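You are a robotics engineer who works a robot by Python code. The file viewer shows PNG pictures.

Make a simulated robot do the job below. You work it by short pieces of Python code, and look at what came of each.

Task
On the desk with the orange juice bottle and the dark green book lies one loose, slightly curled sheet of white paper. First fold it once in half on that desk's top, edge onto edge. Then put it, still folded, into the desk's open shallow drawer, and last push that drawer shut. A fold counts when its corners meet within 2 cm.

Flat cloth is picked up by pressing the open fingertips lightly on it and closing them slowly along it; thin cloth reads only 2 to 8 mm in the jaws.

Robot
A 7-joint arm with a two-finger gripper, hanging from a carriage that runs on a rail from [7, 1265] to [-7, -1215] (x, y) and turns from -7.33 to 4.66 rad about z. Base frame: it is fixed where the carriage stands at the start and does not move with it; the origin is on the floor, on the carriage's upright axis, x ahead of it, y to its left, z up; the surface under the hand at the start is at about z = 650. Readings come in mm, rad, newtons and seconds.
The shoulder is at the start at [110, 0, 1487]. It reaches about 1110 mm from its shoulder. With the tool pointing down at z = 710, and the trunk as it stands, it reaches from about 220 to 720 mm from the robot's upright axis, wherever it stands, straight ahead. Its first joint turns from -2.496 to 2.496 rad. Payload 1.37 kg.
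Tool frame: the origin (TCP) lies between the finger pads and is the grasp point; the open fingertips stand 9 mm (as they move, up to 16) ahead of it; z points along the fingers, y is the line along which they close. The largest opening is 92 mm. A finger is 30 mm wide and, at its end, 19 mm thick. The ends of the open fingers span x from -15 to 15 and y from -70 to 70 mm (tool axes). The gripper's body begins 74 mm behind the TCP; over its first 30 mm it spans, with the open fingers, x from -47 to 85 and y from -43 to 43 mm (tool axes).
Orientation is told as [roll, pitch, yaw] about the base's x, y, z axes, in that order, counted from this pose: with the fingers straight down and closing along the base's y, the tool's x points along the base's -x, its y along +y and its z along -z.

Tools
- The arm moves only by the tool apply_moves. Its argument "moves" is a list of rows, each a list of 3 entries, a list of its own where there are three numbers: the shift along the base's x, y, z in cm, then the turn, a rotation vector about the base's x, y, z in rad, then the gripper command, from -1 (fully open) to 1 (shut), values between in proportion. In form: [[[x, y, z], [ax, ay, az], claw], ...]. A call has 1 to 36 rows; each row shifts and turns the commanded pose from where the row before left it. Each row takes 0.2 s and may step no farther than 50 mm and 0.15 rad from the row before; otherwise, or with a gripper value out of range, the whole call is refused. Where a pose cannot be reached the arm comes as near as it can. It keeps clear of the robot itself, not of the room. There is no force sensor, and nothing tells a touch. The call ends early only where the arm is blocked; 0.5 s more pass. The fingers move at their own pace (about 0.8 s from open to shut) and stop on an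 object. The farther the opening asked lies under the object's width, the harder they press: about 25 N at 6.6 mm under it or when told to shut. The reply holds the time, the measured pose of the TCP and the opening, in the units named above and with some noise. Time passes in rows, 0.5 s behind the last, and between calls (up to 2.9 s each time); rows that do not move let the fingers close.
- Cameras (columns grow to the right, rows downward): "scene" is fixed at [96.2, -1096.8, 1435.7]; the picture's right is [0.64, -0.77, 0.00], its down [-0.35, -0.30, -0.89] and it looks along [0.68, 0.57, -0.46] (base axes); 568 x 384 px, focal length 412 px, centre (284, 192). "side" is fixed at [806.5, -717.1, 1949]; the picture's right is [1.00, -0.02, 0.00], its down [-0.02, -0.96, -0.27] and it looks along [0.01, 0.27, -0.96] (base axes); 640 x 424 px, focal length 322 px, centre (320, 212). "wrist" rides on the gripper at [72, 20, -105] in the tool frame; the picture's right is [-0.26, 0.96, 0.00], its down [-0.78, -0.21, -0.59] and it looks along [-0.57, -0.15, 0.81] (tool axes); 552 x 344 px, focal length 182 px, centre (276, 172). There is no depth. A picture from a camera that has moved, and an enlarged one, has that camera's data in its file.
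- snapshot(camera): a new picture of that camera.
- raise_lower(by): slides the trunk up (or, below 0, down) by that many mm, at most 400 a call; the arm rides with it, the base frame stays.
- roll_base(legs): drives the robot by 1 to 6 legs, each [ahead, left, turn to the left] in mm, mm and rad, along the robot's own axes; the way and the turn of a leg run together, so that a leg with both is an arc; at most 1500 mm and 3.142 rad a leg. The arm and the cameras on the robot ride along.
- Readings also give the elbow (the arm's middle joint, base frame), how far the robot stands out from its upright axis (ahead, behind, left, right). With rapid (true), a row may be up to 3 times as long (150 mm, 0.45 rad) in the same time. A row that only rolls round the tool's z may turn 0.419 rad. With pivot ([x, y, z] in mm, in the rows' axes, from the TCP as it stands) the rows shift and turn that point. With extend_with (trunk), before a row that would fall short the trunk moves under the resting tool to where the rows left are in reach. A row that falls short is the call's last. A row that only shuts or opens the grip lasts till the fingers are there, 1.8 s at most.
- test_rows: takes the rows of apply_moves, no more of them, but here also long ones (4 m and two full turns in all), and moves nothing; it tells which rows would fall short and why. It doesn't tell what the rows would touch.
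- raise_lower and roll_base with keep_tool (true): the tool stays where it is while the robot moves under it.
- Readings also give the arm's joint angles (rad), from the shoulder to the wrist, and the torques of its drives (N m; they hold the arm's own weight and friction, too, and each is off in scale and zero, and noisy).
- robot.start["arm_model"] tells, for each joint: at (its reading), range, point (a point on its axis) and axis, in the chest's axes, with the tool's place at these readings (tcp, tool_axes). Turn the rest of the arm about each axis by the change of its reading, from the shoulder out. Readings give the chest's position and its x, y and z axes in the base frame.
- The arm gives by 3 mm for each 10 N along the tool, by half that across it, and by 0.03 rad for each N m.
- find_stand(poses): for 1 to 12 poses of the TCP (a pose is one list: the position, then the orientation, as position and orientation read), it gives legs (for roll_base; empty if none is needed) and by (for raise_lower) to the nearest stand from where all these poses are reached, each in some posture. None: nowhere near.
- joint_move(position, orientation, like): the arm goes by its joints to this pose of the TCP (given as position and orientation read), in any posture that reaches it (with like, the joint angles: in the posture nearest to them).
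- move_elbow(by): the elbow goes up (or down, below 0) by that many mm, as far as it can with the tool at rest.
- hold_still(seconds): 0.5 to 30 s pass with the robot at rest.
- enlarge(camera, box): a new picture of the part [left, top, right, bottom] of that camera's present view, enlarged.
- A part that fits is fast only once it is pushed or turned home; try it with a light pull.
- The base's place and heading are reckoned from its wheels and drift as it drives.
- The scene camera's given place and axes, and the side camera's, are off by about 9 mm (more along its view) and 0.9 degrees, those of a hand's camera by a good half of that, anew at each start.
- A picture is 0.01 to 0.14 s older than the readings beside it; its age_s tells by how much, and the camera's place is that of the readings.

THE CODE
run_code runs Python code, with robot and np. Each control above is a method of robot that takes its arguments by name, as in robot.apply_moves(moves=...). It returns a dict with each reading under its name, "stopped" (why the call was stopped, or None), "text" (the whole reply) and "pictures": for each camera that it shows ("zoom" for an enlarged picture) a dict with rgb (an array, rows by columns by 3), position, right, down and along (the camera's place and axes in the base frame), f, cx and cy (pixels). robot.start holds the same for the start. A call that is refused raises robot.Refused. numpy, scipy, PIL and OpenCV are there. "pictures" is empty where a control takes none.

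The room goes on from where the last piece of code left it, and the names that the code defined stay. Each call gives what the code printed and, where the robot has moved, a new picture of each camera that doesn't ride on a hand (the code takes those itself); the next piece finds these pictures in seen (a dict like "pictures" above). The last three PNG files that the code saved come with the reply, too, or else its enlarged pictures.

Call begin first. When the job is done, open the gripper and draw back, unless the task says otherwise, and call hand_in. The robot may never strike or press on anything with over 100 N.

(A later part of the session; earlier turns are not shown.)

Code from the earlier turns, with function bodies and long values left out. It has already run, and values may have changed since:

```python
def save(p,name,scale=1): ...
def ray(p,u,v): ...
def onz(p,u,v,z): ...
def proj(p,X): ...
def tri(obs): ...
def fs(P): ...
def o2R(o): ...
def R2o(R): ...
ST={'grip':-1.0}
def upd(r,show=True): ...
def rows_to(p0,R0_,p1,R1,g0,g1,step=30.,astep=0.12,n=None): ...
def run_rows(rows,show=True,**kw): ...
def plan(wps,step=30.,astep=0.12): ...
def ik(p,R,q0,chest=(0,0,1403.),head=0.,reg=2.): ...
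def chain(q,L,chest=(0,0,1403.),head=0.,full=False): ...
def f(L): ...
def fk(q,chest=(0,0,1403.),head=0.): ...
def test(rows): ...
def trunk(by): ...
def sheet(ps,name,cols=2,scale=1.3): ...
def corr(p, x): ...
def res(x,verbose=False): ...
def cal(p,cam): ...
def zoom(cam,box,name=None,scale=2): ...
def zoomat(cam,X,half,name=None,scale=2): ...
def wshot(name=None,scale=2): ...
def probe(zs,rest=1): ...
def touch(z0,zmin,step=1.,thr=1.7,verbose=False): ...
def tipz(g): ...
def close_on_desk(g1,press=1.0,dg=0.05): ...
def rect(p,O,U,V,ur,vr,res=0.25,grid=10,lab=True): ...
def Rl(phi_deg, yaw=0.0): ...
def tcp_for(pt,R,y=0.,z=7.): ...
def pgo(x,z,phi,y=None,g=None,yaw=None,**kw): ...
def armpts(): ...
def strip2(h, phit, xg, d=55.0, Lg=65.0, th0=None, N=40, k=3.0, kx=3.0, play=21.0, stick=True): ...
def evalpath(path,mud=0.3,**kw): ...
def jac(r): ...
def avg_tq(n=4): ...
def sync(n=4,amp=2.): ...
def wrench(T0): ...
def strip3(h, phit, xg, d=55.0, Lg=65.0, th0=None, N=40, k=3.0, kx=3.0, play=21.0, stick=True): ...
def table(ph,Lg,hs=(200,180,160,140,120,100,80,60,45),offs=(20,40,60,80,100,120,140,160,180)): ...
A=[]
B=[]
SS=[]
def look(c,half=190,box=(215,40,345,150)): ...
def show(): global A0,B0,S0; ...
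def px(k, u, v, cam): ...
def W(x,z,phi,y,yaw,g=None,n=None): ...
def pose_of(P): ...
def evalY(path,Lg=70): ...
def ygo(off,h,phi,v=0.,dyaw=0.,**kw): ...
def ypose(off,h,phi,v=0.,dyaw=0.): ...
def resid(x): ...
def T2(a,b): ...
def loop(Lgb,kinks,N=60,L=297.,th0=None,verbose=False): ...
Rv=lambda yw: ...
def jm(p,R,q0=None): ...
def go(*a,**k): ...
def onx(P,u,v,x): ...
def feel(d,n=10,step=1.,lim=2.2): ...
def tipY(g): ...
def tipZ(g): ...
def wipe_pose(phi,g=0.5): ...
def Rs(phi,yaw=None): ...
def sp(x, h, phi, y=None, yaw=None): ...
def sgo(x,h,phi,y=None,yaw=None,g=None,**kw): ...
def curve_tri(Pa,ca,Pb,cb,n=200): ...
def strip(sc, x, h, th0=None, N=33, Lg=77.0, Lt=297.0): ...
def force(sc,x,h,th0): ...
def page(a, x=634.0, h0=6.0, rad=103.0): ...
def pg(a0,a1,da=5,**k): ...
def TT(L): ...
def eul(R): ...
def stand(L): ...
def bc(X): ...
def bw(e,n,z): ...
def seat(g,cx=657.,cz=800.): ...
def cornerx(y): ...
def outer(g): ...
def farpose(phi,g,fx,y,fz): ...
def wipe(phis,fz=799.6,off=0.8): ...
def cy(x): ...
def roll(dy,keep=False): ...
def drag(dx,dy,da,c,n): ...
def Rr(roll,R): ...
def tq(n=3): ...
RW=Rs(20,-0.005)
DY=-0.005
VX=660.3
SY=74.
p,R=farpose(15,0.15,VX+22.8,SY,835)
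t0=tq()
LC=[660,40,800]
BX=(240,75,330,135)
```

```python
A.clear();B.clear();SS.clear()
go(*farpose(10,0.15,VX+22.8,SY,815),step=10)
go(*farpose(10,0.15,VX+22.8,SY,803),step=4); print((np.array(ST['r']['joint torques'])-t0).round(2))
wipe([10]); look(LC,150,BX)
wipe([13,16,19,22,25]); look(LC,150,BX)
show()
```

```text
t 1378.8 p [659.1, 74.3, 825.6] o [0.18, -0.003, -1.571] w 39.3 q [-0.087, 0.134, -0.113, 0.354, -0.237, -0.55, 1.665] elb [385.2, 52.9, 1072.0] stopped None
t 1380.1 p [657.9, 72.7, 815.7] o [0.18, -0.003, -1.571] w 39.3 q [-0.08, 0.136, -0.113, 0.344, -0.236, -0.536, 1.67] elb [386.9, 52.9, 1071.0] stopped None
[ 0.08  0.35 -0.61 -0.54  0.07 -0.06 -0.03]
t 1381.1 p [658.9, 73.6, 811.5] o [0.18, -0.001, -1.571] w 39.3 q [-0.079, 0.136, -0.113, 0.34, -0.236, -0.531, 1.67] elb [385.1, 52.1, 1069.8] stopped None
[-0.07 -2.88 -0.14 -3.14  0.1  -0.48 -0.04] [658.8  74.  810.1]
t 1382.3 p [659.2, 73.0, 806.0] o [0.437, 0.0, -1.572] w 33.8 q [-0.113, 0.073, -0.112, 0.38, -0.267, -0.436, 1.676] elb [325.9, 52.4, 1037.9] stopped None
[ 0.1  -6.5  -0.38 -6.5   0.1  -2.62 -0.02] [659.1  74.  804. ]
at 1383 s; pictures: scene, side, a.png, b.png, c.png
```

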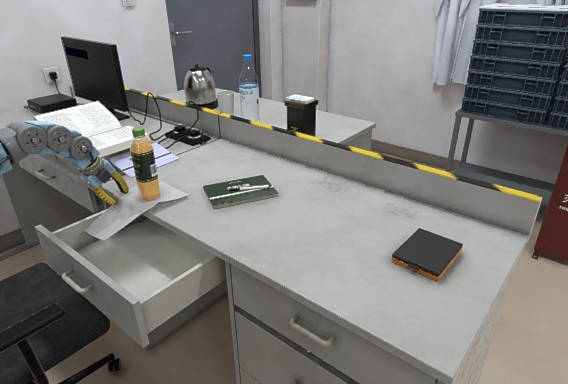

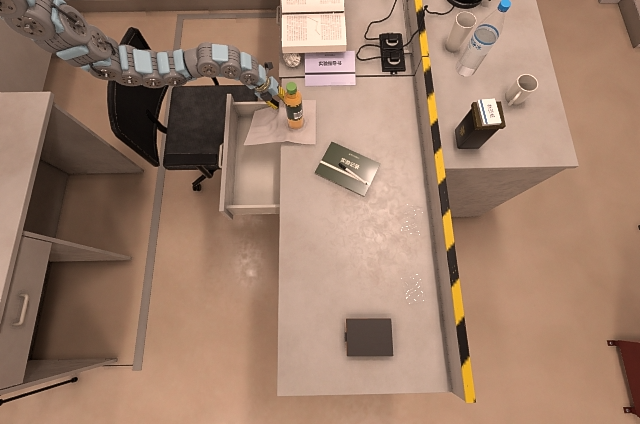

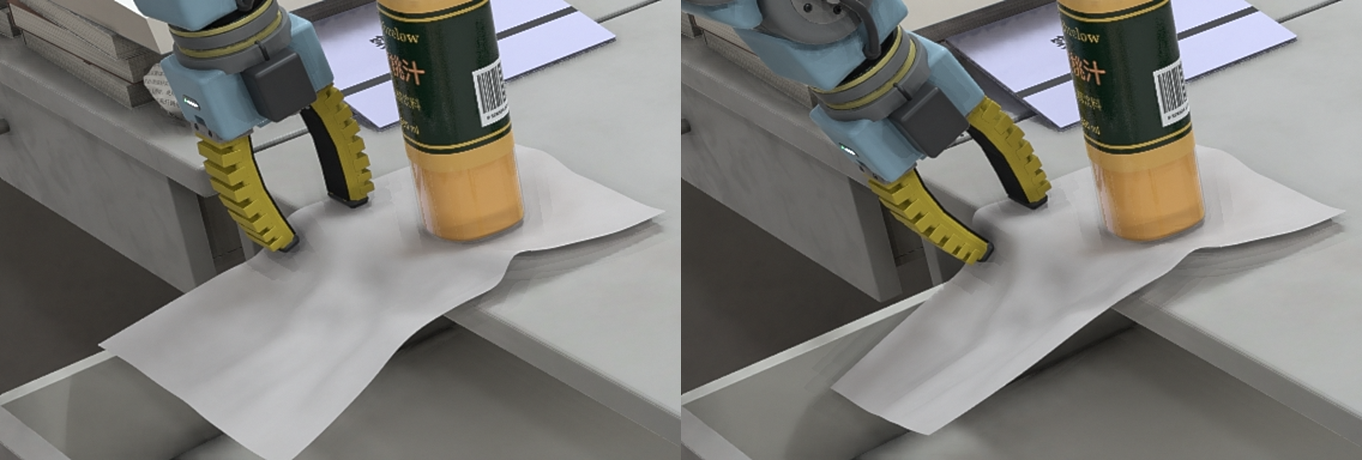

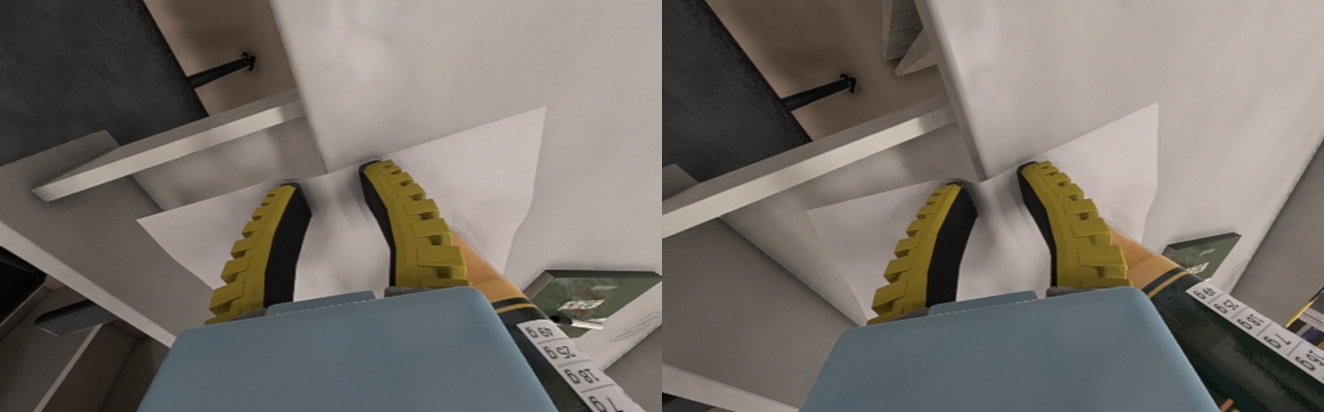

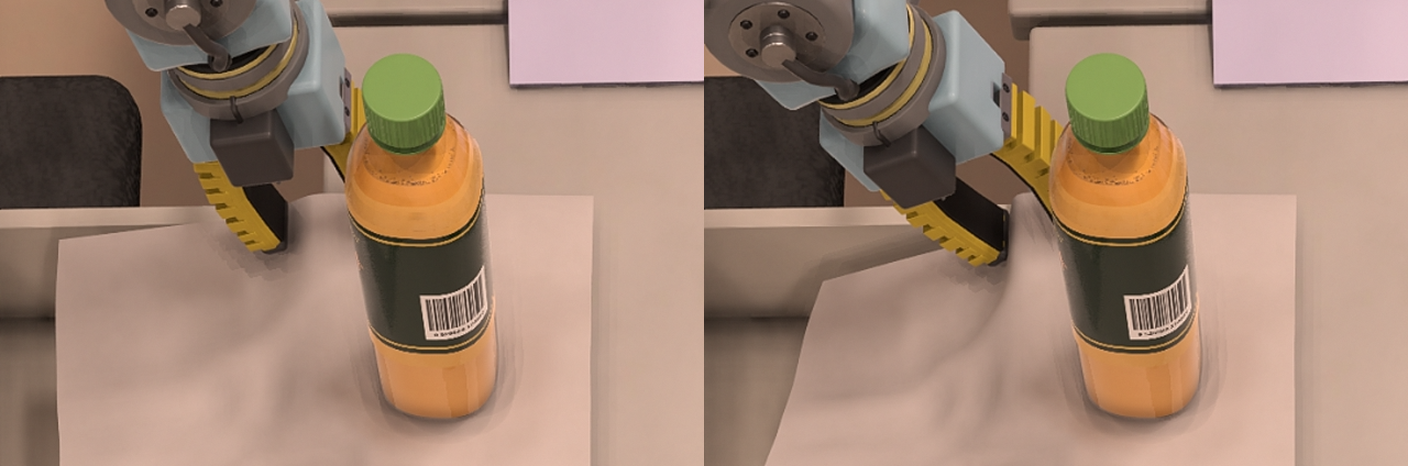

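```python
z1=zoomat('scene',[640,-10,790],160,'a.png'); z2=zoom('side',(232,85,332,151),'c.png'); w=wshot('w.png')
```

```text
at 1383 s; pictures: a.png, c.png, w.png
```

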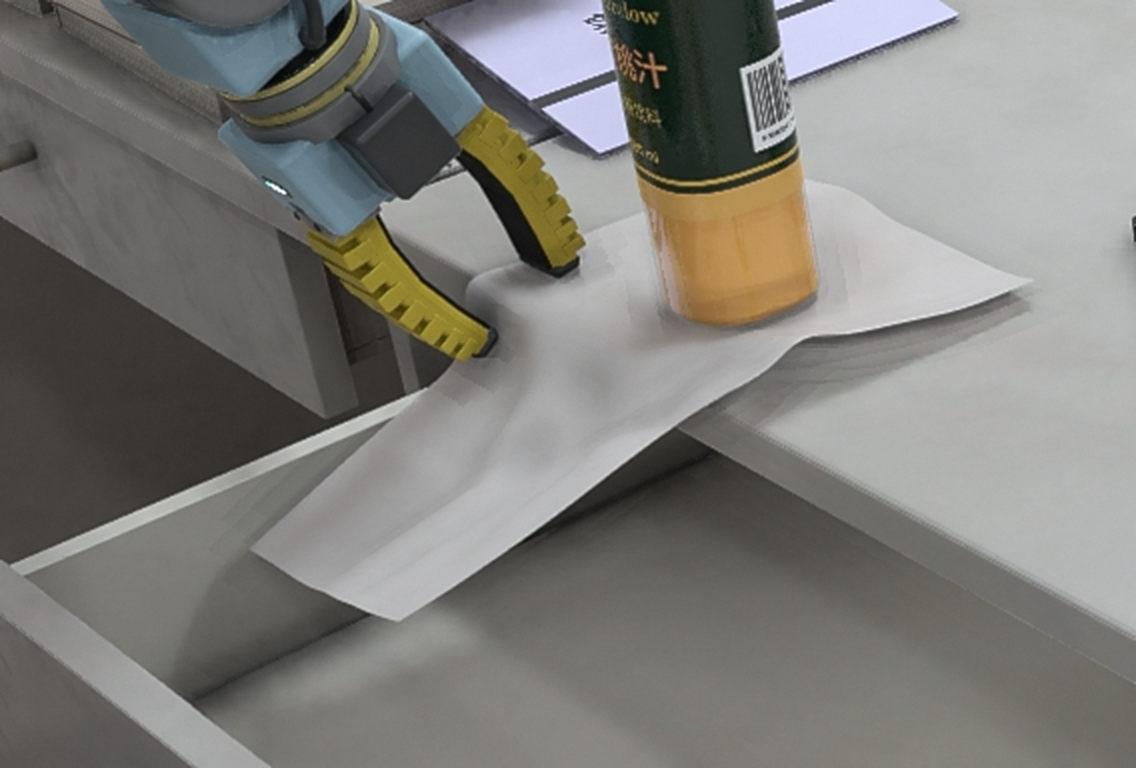

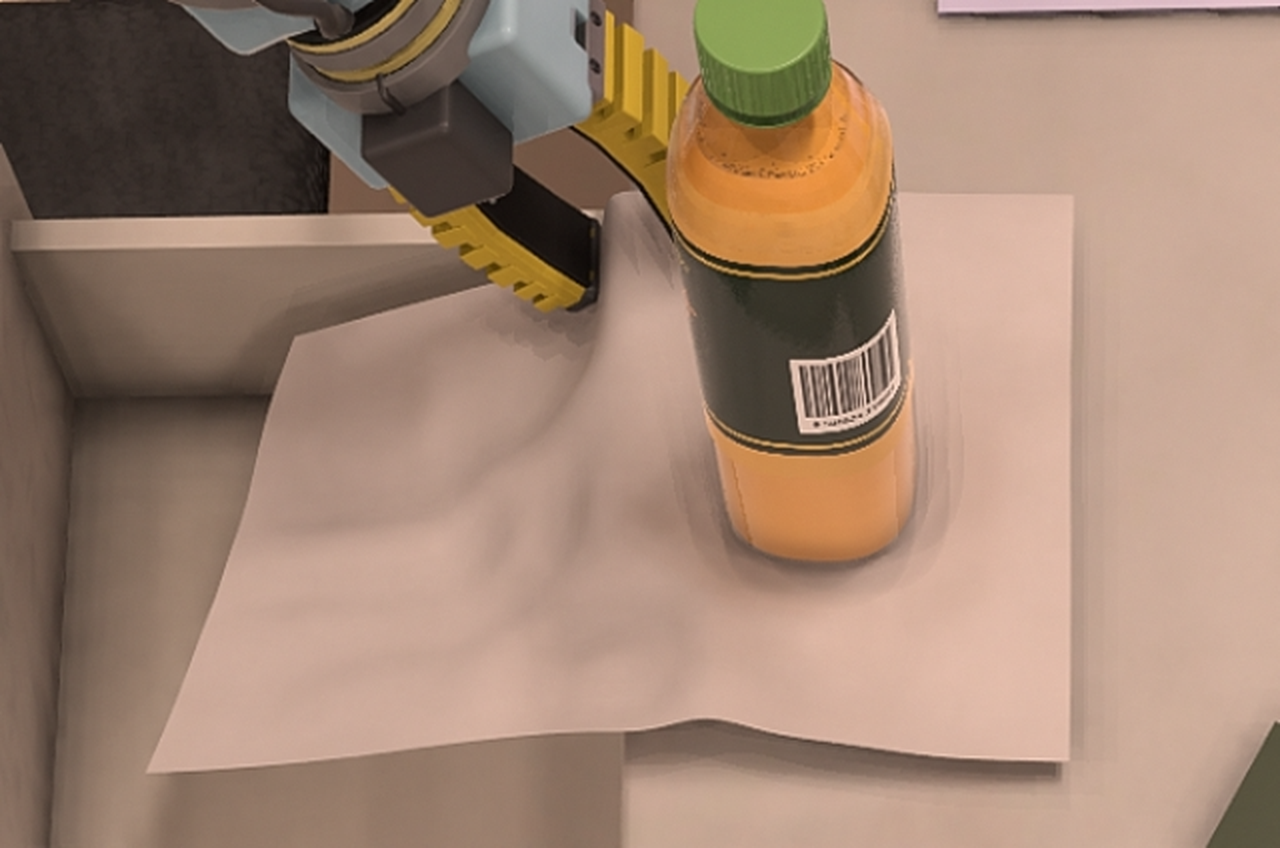

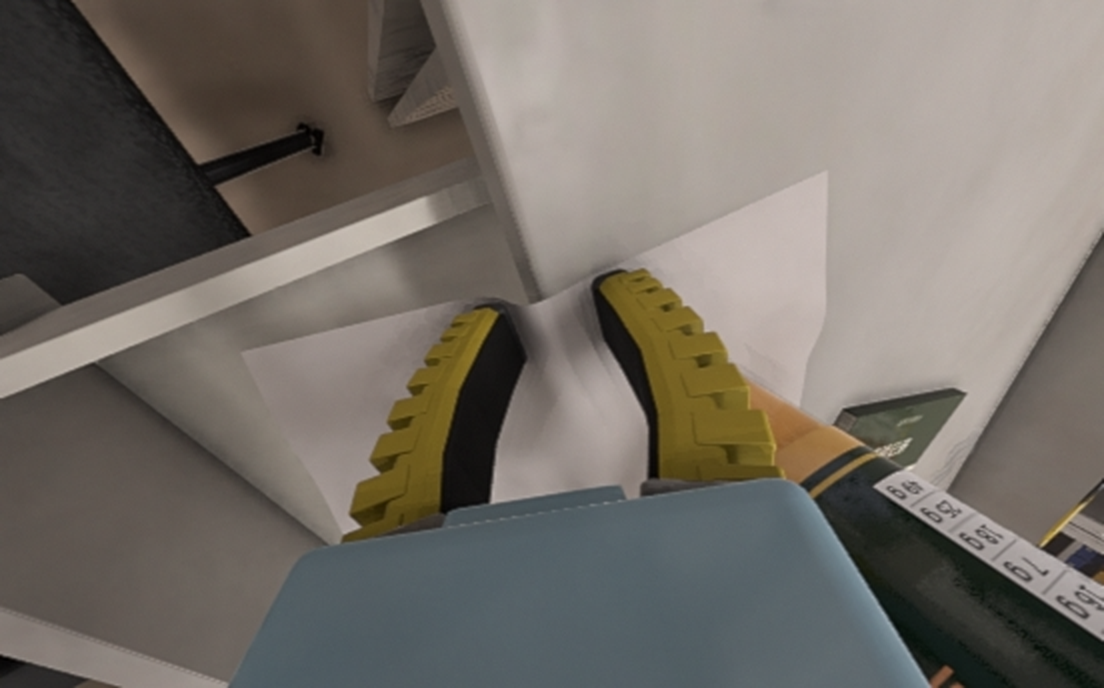

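```python
go(*farpose(25,0.15,VX+22.8,SY,840),g=0.15,step=8)
go([610,40,900],Rl(35,DY)); go([570,-17,990],Rl(58,DY))
z1=zoomat('scene',[660,-20,810],160,'a.png'); z2=zoom('side',(230,85,330,151),'c.png')
for ph in (75,80):
  Rg=Rs(ph,0.)
  # bottle axis +z -> -y ; closing axis y -> x
  Q=Rl(0,0.)@Rs(90,0.).T
  Rf=Q@Rg; print(ph,(Q@[0,0,1.]).round(2),Rf.round(2))
  for ch in (1480,1440,1400):
    for p in ([700,-15,832],[735,-15,832],[735,-15,960]):
        q,e=ik(np.array(p,float),Rf,np.array([0,0.3,0,0.2,0,-0.6,1.57]),[0,-17,ch],0.); print(ch,p,q.round(2),round(e,1))
```

```text
t 1384.4 p [657.0, 74.2, 844.1] o [0.441, 0.001, -1.57] w 40.3 q [-0.134, 0.066, -0.117, 0.422, -0.276, -0.483, 1.649] elb [325.7, 58.9, 1047.7] stopped None
t 1386.0 p [610.6, 39.9, 900.7] o [0.609, -0.002, -1.576] w 40.3 q [-0.169, -0.017, -0.094, 0.538, -0.237, -0.49, 1.597] elb [245.6, 38.4, 1039.5] stopped None
t 1387.9 p [572.6, -17.2, 990.5] o [1.014, -0.004, -1.574] w 40.3 q [-0.044, -0.124, -0.063, 0.621, -0.049, -0.365, 1.48] elb [145.7, -2.8, 1035.0] stopped None
75 [ 0. -1.  0.] [[-0.    1.   -0.  ]
 [ 0.97  0.    0.26]
 [ 0.26  0.   -0.97]]
1480 [700, -15, 832] [ 0.18  0.24 -0.03  0.22  0.21 -0.55  1.45] 0.0
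1480 [735, -15, 832] [ 0.16  0.32 -0.03  0.1   0.23 -0.47  1.41] 0.0
1480 [735, -15, 960] [ 0.2   0.28 -0.05  0.28  0.2  -0.66  1.54] 0.0
1440 [700, -15, 832] [ 0.19  0.23 -0.04  0.27  0.2  -0.6   1.48] 0.0
1440 [735, -15, 832] [ 0.17  0.29 -0.03  0.19  0.22 -0.55  1.46] 0.0
1440 [735, -15, 960] [ 0.5   0.28 -0.31  0.27 -0.14 -0.68  1.49] 0.0
1400 [700, -15, 832] [ 0.2   0.23 -0.05  0.31  0.19 -0.65  1.51] 0.0
1400 [735, -15, 832] [ 0.18  0.28 -0.04  0.24  0.21 -0.61  1.5 ] 0.0
1400 [735, -15, 960] [ 0.7   0.3  -0.46  0.24 -0.29 -0.68  1.52] 0.0
80 [ 0. -1.  0.] [[-0.    1.   -0.  ]
 [ 0.98  0.    0.17]
 [ 0.17  0.   -0.98]]
1480 [700, -15, 832] [ 0.12  0.24 -0.02  0.23  0.14 -0.55  1.49] 0.0
1480 [735, -15, 832] [ 0.11  0.31 -0.02  0.13  0.15 -0.48  1.47] 0.0
1480 [735, -15, 960] [ 0.13  0.28 -0.04  0.29  0.13 -0.67  1.55] 0.0
1440 [700, -15, 832] [ 0.13  0.23 -0.03  0.28  0.13 -0.61  1.51] 0.0
1440 [735, -15, 832] [ 0.12  0.28 -0.02  0.2   0.14 -0.56  1.5 ] 0.0
1440 [735, -15, 960] [ 0.47  0.28 -0.32  0.28 -0.27 -0.68  1.49] 0.0
1400 [700, -15, 832] [ 0.14  0.23 -0.04  0.32  0.12 -0.66  1.53] 0.0
1400 [735, -15, 832] [ 0.12  0.28 -0.03  0.25  0.14 -0.61  1.53] 0.0
1400 [735, -15, 960] [ 0.67  0.3  -0.47  0.24 -0.41 -0.68  1.52] 0.0
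at 1388 s; pictures: scene, side, a.png, c.png
```

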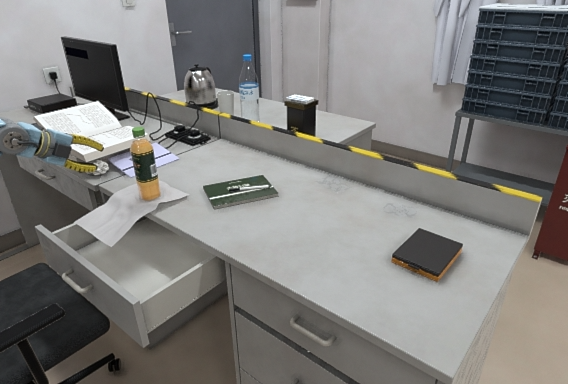

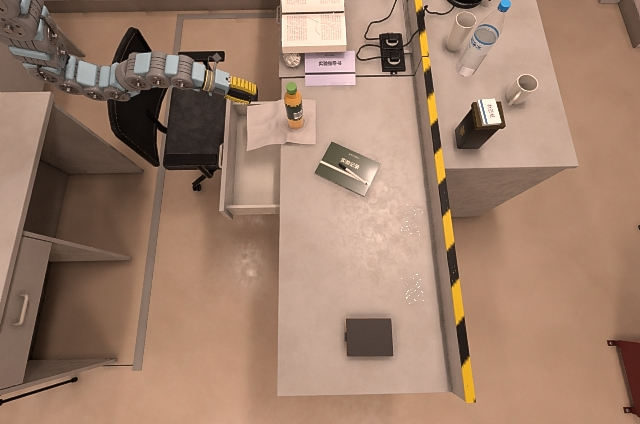

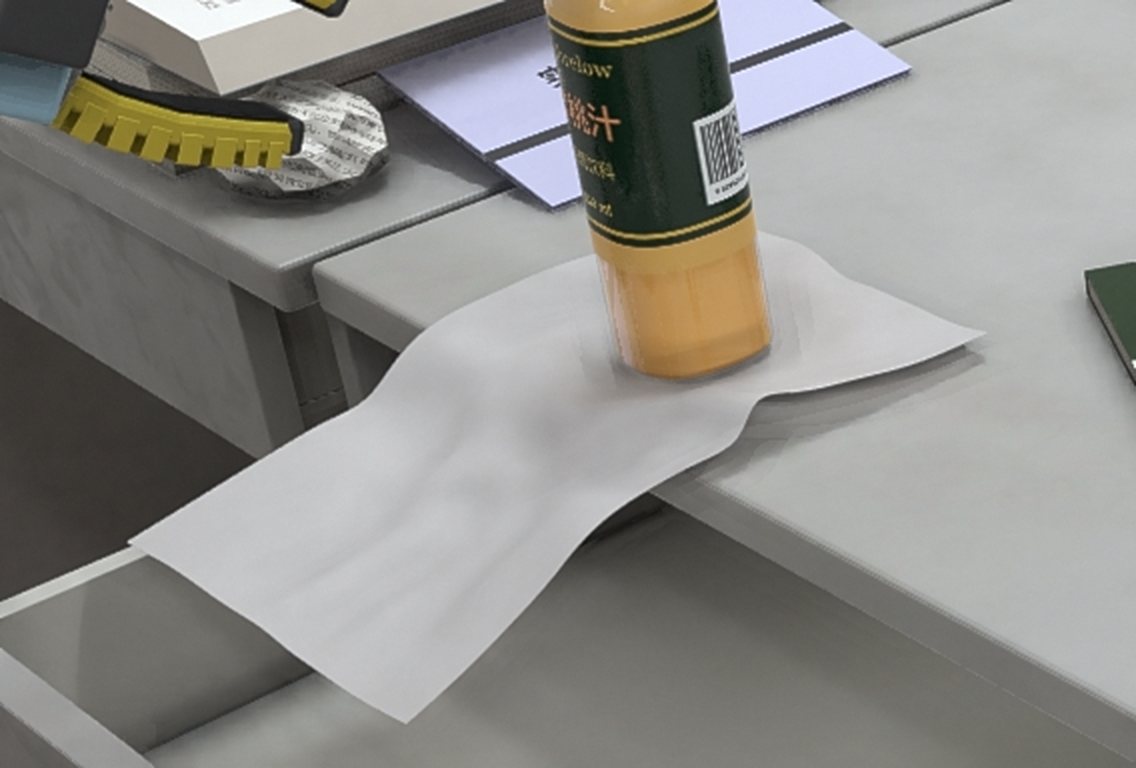

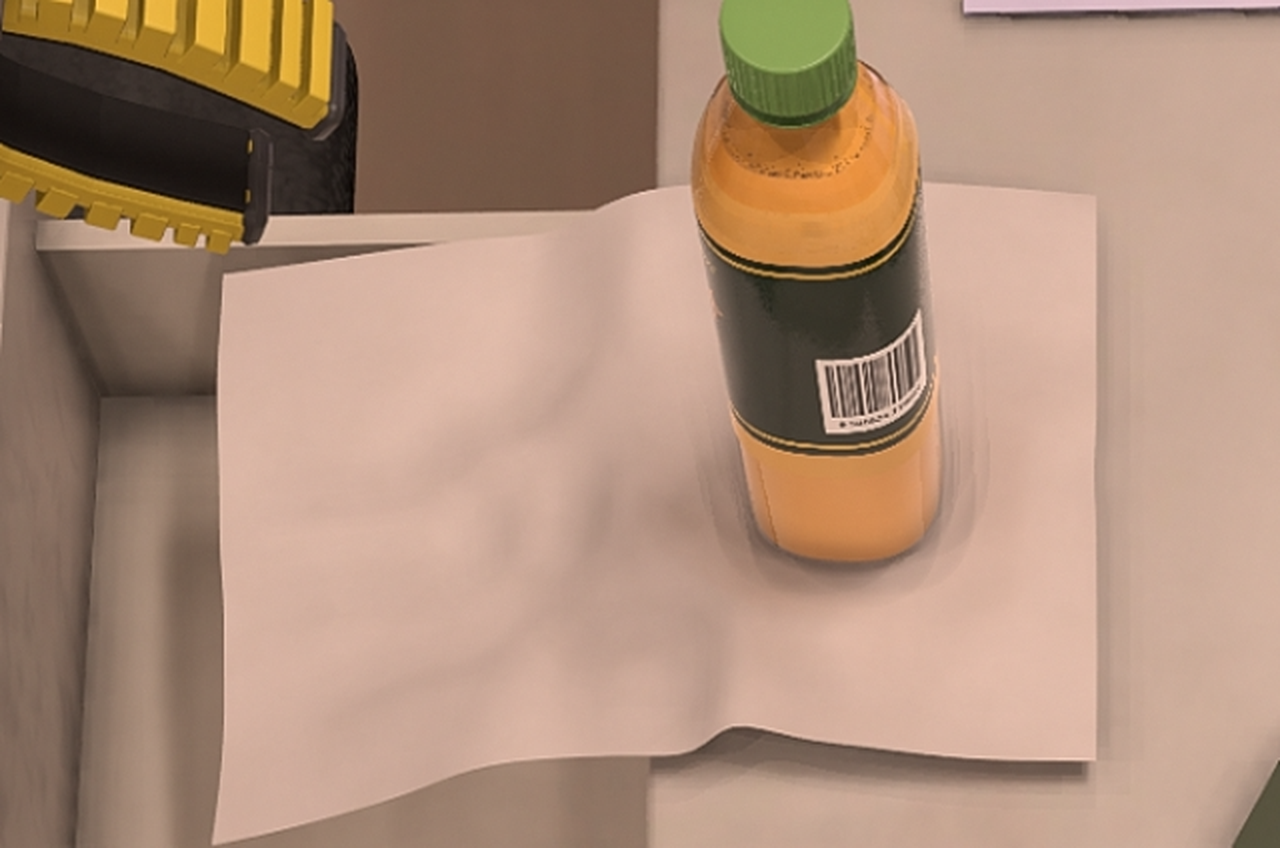

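```python
go([570,-17,980],Rs(55,DY),g=-1)
jm([570,-17,980],Rs(55,DY),[0,-0.1,0,0.55,0,-0.3,0.]); sync()
def arc(th,Rad,ph=20,y=-15.,g=-1):
    R=Rs(ph,DY); a=R@np.array([-15,0,tipZ(g)])
    return np.array([659.5-Rad*np.cos(np.radians(th))-a[0],y,801-Rad*np.sin(np.radians(th))-a[2]]),R
p,R=arc(20,50); go(p+[0,0,60],R); go(p+[0,0,15],R,step=15)
LC=[650,-15,780]; BX=(232,85,332,151)
A.clear();B.clear();SS.clear()
for th in (28,40):
    go(*arc(th,50),step=5); look(LC,165,BX)
show()
```

```text
t 1391.3 p [570.5, -16.8, 979.7] o [0.0, -0.958, -0.001] w 91.8 q [-0.021, -0.108, 0.501, 0.628, 0.272, -0.37, 0.859] elb [183.4, -154.9, 1102.6] stopped None
like [-0.04 -0.12 -0.01  0.62 -0.03 -0.39  0.01] 0.0
t 1394.2 p [571.6, -17.3, 979.1] o [-0.006, -0.965, 0.003] w 91.8 q [-0.04, -0.12, 0.0, 0.62, -0.017, -0.386, 0.016] elb [151.1, -19.4, 1038.3] stopped None
sync [-1.625  0.325  0.3  ] [0.286 0.487 0.671] [0. 0. 0.]
t 1398.4 p [593.0, -14.6, 846.6] o [0.002, -0.341, -0.008] w 91.8 q [-0.037, 0.016, -0.005, 0.496, -0.016, -0.564, 0.016] elb [283.7, -16.9, 1040.8] stopped None
t 1399.5 p [594.0, -16.3, 804.7] o [0.002, -0.338, -0.009] w 91.8 q [-0.031, 0.019, -0.005, 0.452, -0.012, -0.508, 0.014] elb [280.2, -16.3, 1029.2] stopped None
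t 1401.0 p [596.1, -15.3, 783.1] o [0.001, -0.339, -0.008] w 91.8 q [-0.035, 0.024, -0.005, 0.426, -0.016, -0.48, 0.017] elb [284.1, -12.4, 1019.6] stopped None
t 1401.9 p [603.0, -15.1, 773.5] o [0.001, -0.339, -0.008] w 91.8 q [-0.033, 0.033, -0.005, 0.41, -0.016, -0.466, 0.017] elb [294.6, -17.5, 1019.0] stopped None
at 1402 s; pictures: scene, side, a.png, b.png, c.png
```

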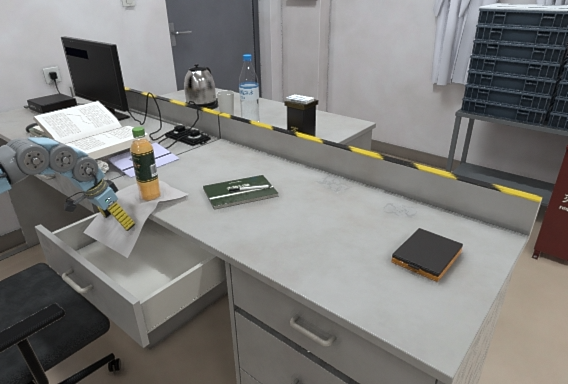

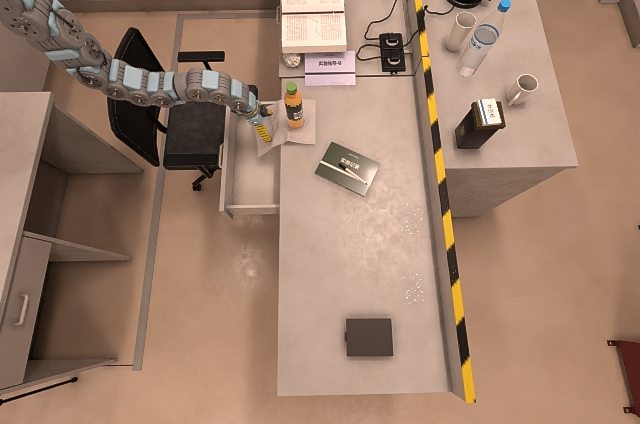

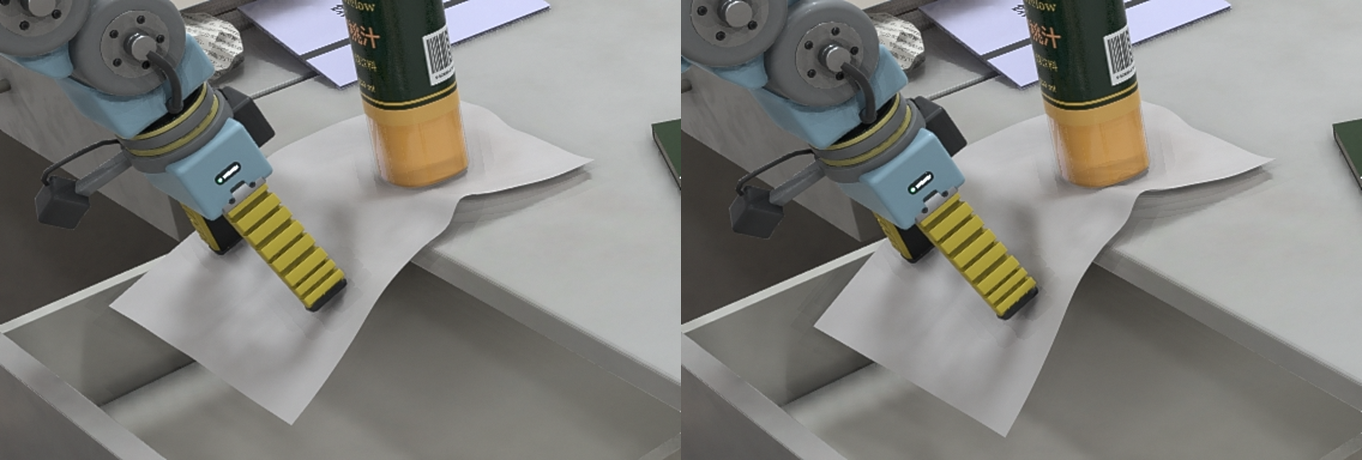

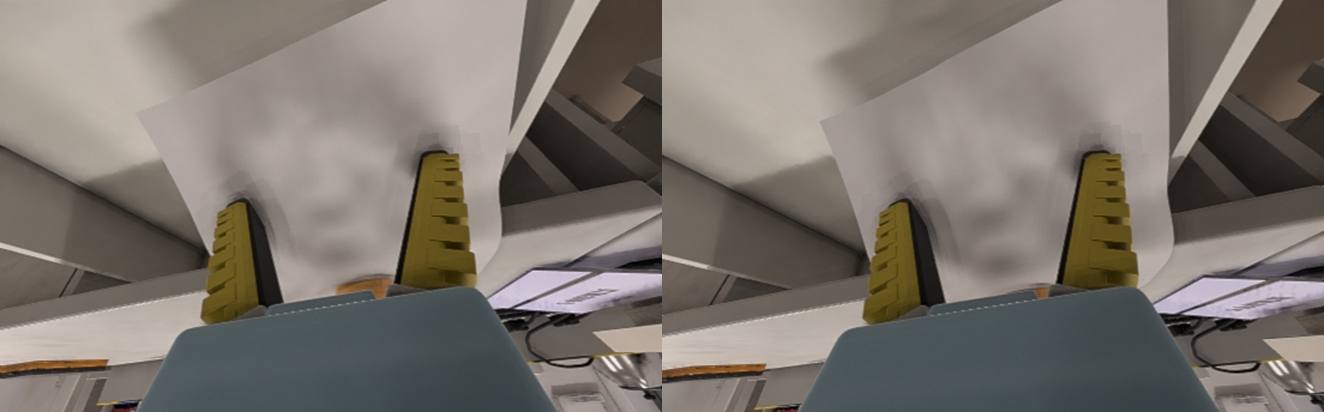

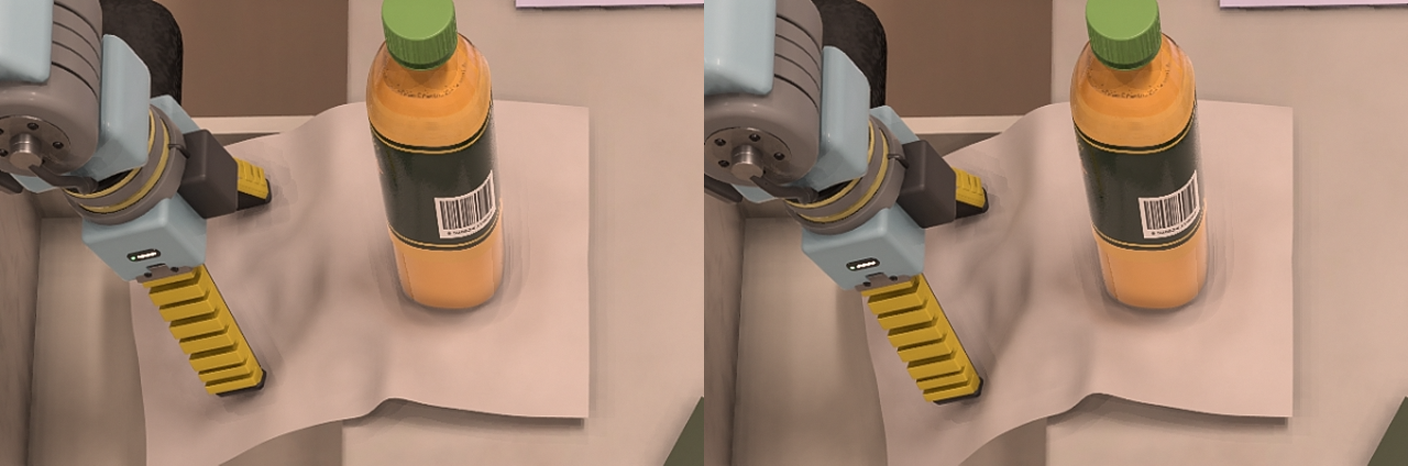

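```python
p,R=arc(20,50); go(p+[-5,0,15],R,step=10); go(p+[-5,0,80],R)
go([570,-60,970],Rs(55,DY),g=0.15)
go([570,-80,970],Rl(55,DY))
jm([570,-80,970],Rl(55,DY),[0,-0.1,0,0.55,0,-0.3,1.57]); sync()
SY=-103.
go([620,SY,900],Rl(25,DY)); go(*farpose(15,0.15,VX+22.8,SY,835),step=20)
t0=tq()
LC=[655,-60,800]; BX=(232,85,332,151)
z1=zoomat('scene',LC,130,'a.png'); z2=zoom('side',BX,'c.png'); w=wshot('w.png')
```

```text
t 1403.4 p [590.2, -15.5, 804.1] o [0.003, -0.343, -0.009] w 91.8 q [-0.037, 0.014, -0.005, 0.456, -0.017, -0.508, 0.017] elb [276.4, -18.4, 1021.0] stopped None
t 1404.8 p [590.4, -15.1, 867.4] o [0.002, -0.346, -0.01] w 91.8 q [-0.037, 0.014, -0.005, 0.517, -0.016, -0.586, 0.014] elb [282.5, -15.6, 1045.4] stopped None
t 1406.4 p [571.9, -61.0, 970.2] o [0.004, -0.954, -0.009] w 40.1 q [0.147, -0.115, 0.023, 0.611, 0.162, -0.382, -0.115] elb [151.8, -33.5, 1036.3] stopped None
t 1409.6 p [570.0, -79.7, 971.0] o [0.957, 0.012, -1.573] w 40.1 q [0.255, -0.112, -0.508, 0.616, -0.133, -0.417, 0.503] elb [219.5, 94.6, 1102.5] stopped None
like [ 0.23 -0.11  0.08  0.61  0.27 -0.38  1.46] 0.02
t 1412.7 p [570.1, -79.7, 970.6] o [0.961, 0.004, -1.58] w 40.1 q [0.229, -0.113, 0.054, 0.607, 0.255, -0.379, 1.429] elb [150.1, -49.1, 1032.5] stopped None
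sync [ 0.025  0.3   -0.825] [0.618 0.682 0.531] [0. 0. 0.]
t 1416.3 p [619.4, -101.3, 899.5] o [0.432, 0.0, -1.569] w 40.1 q [0.162, 0.033, 0.056, 0.513, 0.185, -0.574, 1.464] elb [297.2, -77.3, 1057.1] stopped None
t 1417.5 p [658.9, -103.2, 842.7] o [0.263, 0.002, -1.567] w 40.1 q [0.098, 0.108, 0.056, 0.398, 0.145, -0.552, 1.456] elb [366.3, -77.8, 1063.4] stopped None
at 1419 s; pictures: scene, side, a.png, c.png, w.png
```

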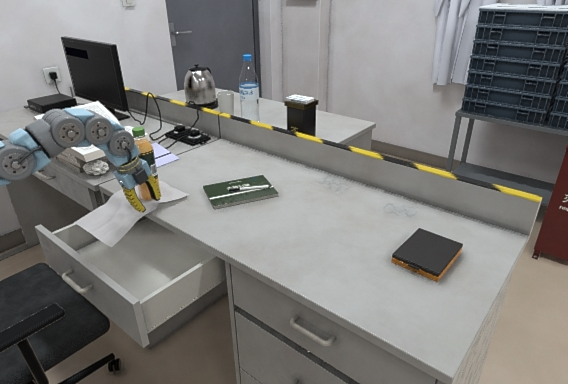

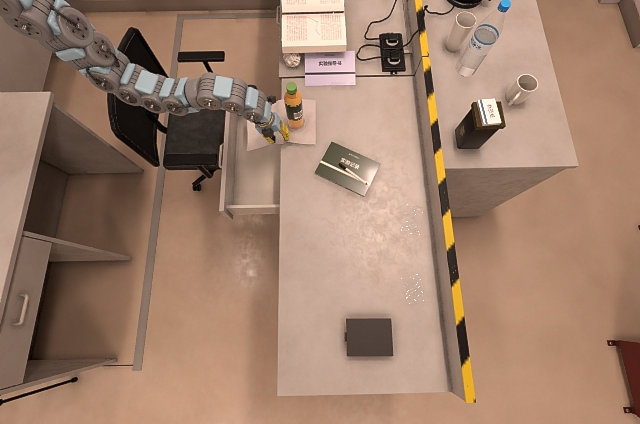

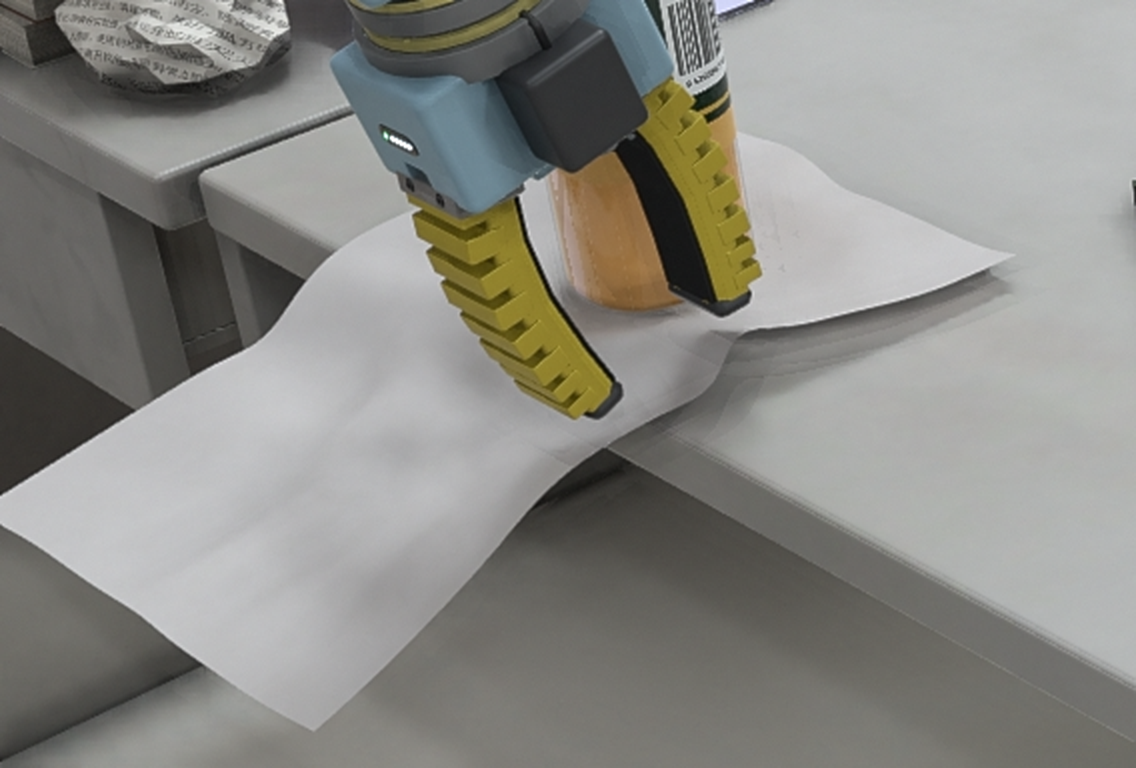

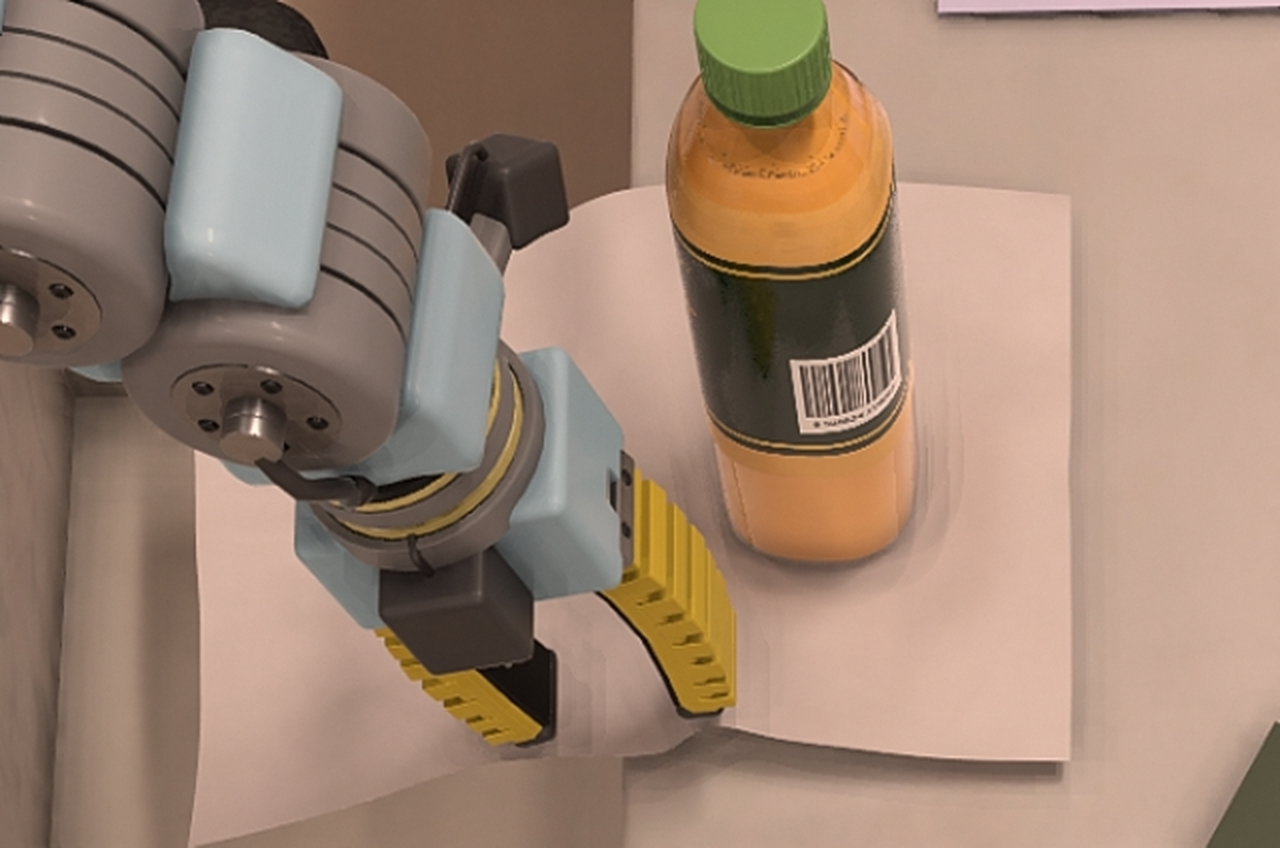

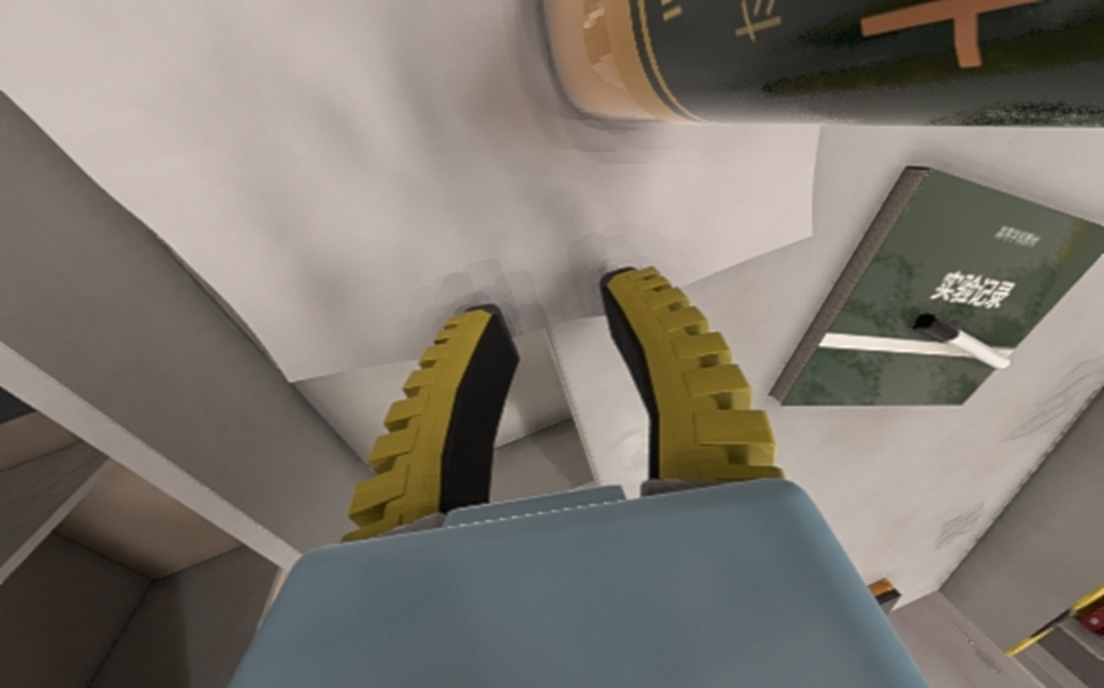

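```python
A.clear();B.clear();SS.clear()
LC=[650,-25,790]
go(*farpose(14,0.15,VX+22.8,SY,812),step=6); look(LC,160,BX)
go(*farpose(14,0.15,VX+22.8,SY,803),step=3); print((np.array(ST['r']['joint torques'])-t0).round(2))
wipe([14]); look(LC,160,BX)
wipe([16,19,22,25]); look(LC,160,BX)
show()
```

```text
t 1420.2 p [659.0, -103.5, 822.2] o [0.242, -0.004, -1.567] w 40.1 q [0.087, 0.115, 0.054, 0.374, 0.133, -0.532, 1.45] elb [368.4, -77.4, 1062.8] stopped None
t 1422.1 p [658.5, -103.4, 813.0] o [0.242, -0.004, -1.567] w 40.1 q [0.087, 0.115, 0.054, 0.365, 0.131, -0.52, 1.447] elb [368.5, -75.0, 1059.1] stopped None
[-0.29 -0.62  0.38 -0.3  -0.18 -0.28  0.04]
t 1423.3 p [658.2, -103.3, 810.6] o [0.242, -0.004, -1.567] w 40.1 q [0.086, 0.117, 0.054, 0.361, 0.131, -0.518, 1.447] elb [371.0, -74.7, 1056.1] stopped None
[ 0.37 -3.8   0.2  -3.48 -0.09 -0.75 -0.02] [ 658.1 -103.   808.4]
t 1424.7 p [659.1, -103.8, 806.2] o [0.435, -0.002, -1.568] w 34.8 q [0.094, 0.072, 0.065, 0.387, 0.182, -0.445, 1.445] elb [326.0, -77.2, 1034.6] stopped None
[-0.09 -5.23 -0.24 -8.42 -0.09 -3.42 -0.01] [ 659.1 -103.   804. ]
at 1425 s; pictures: scene, side, a.png, b.png, c.png
```

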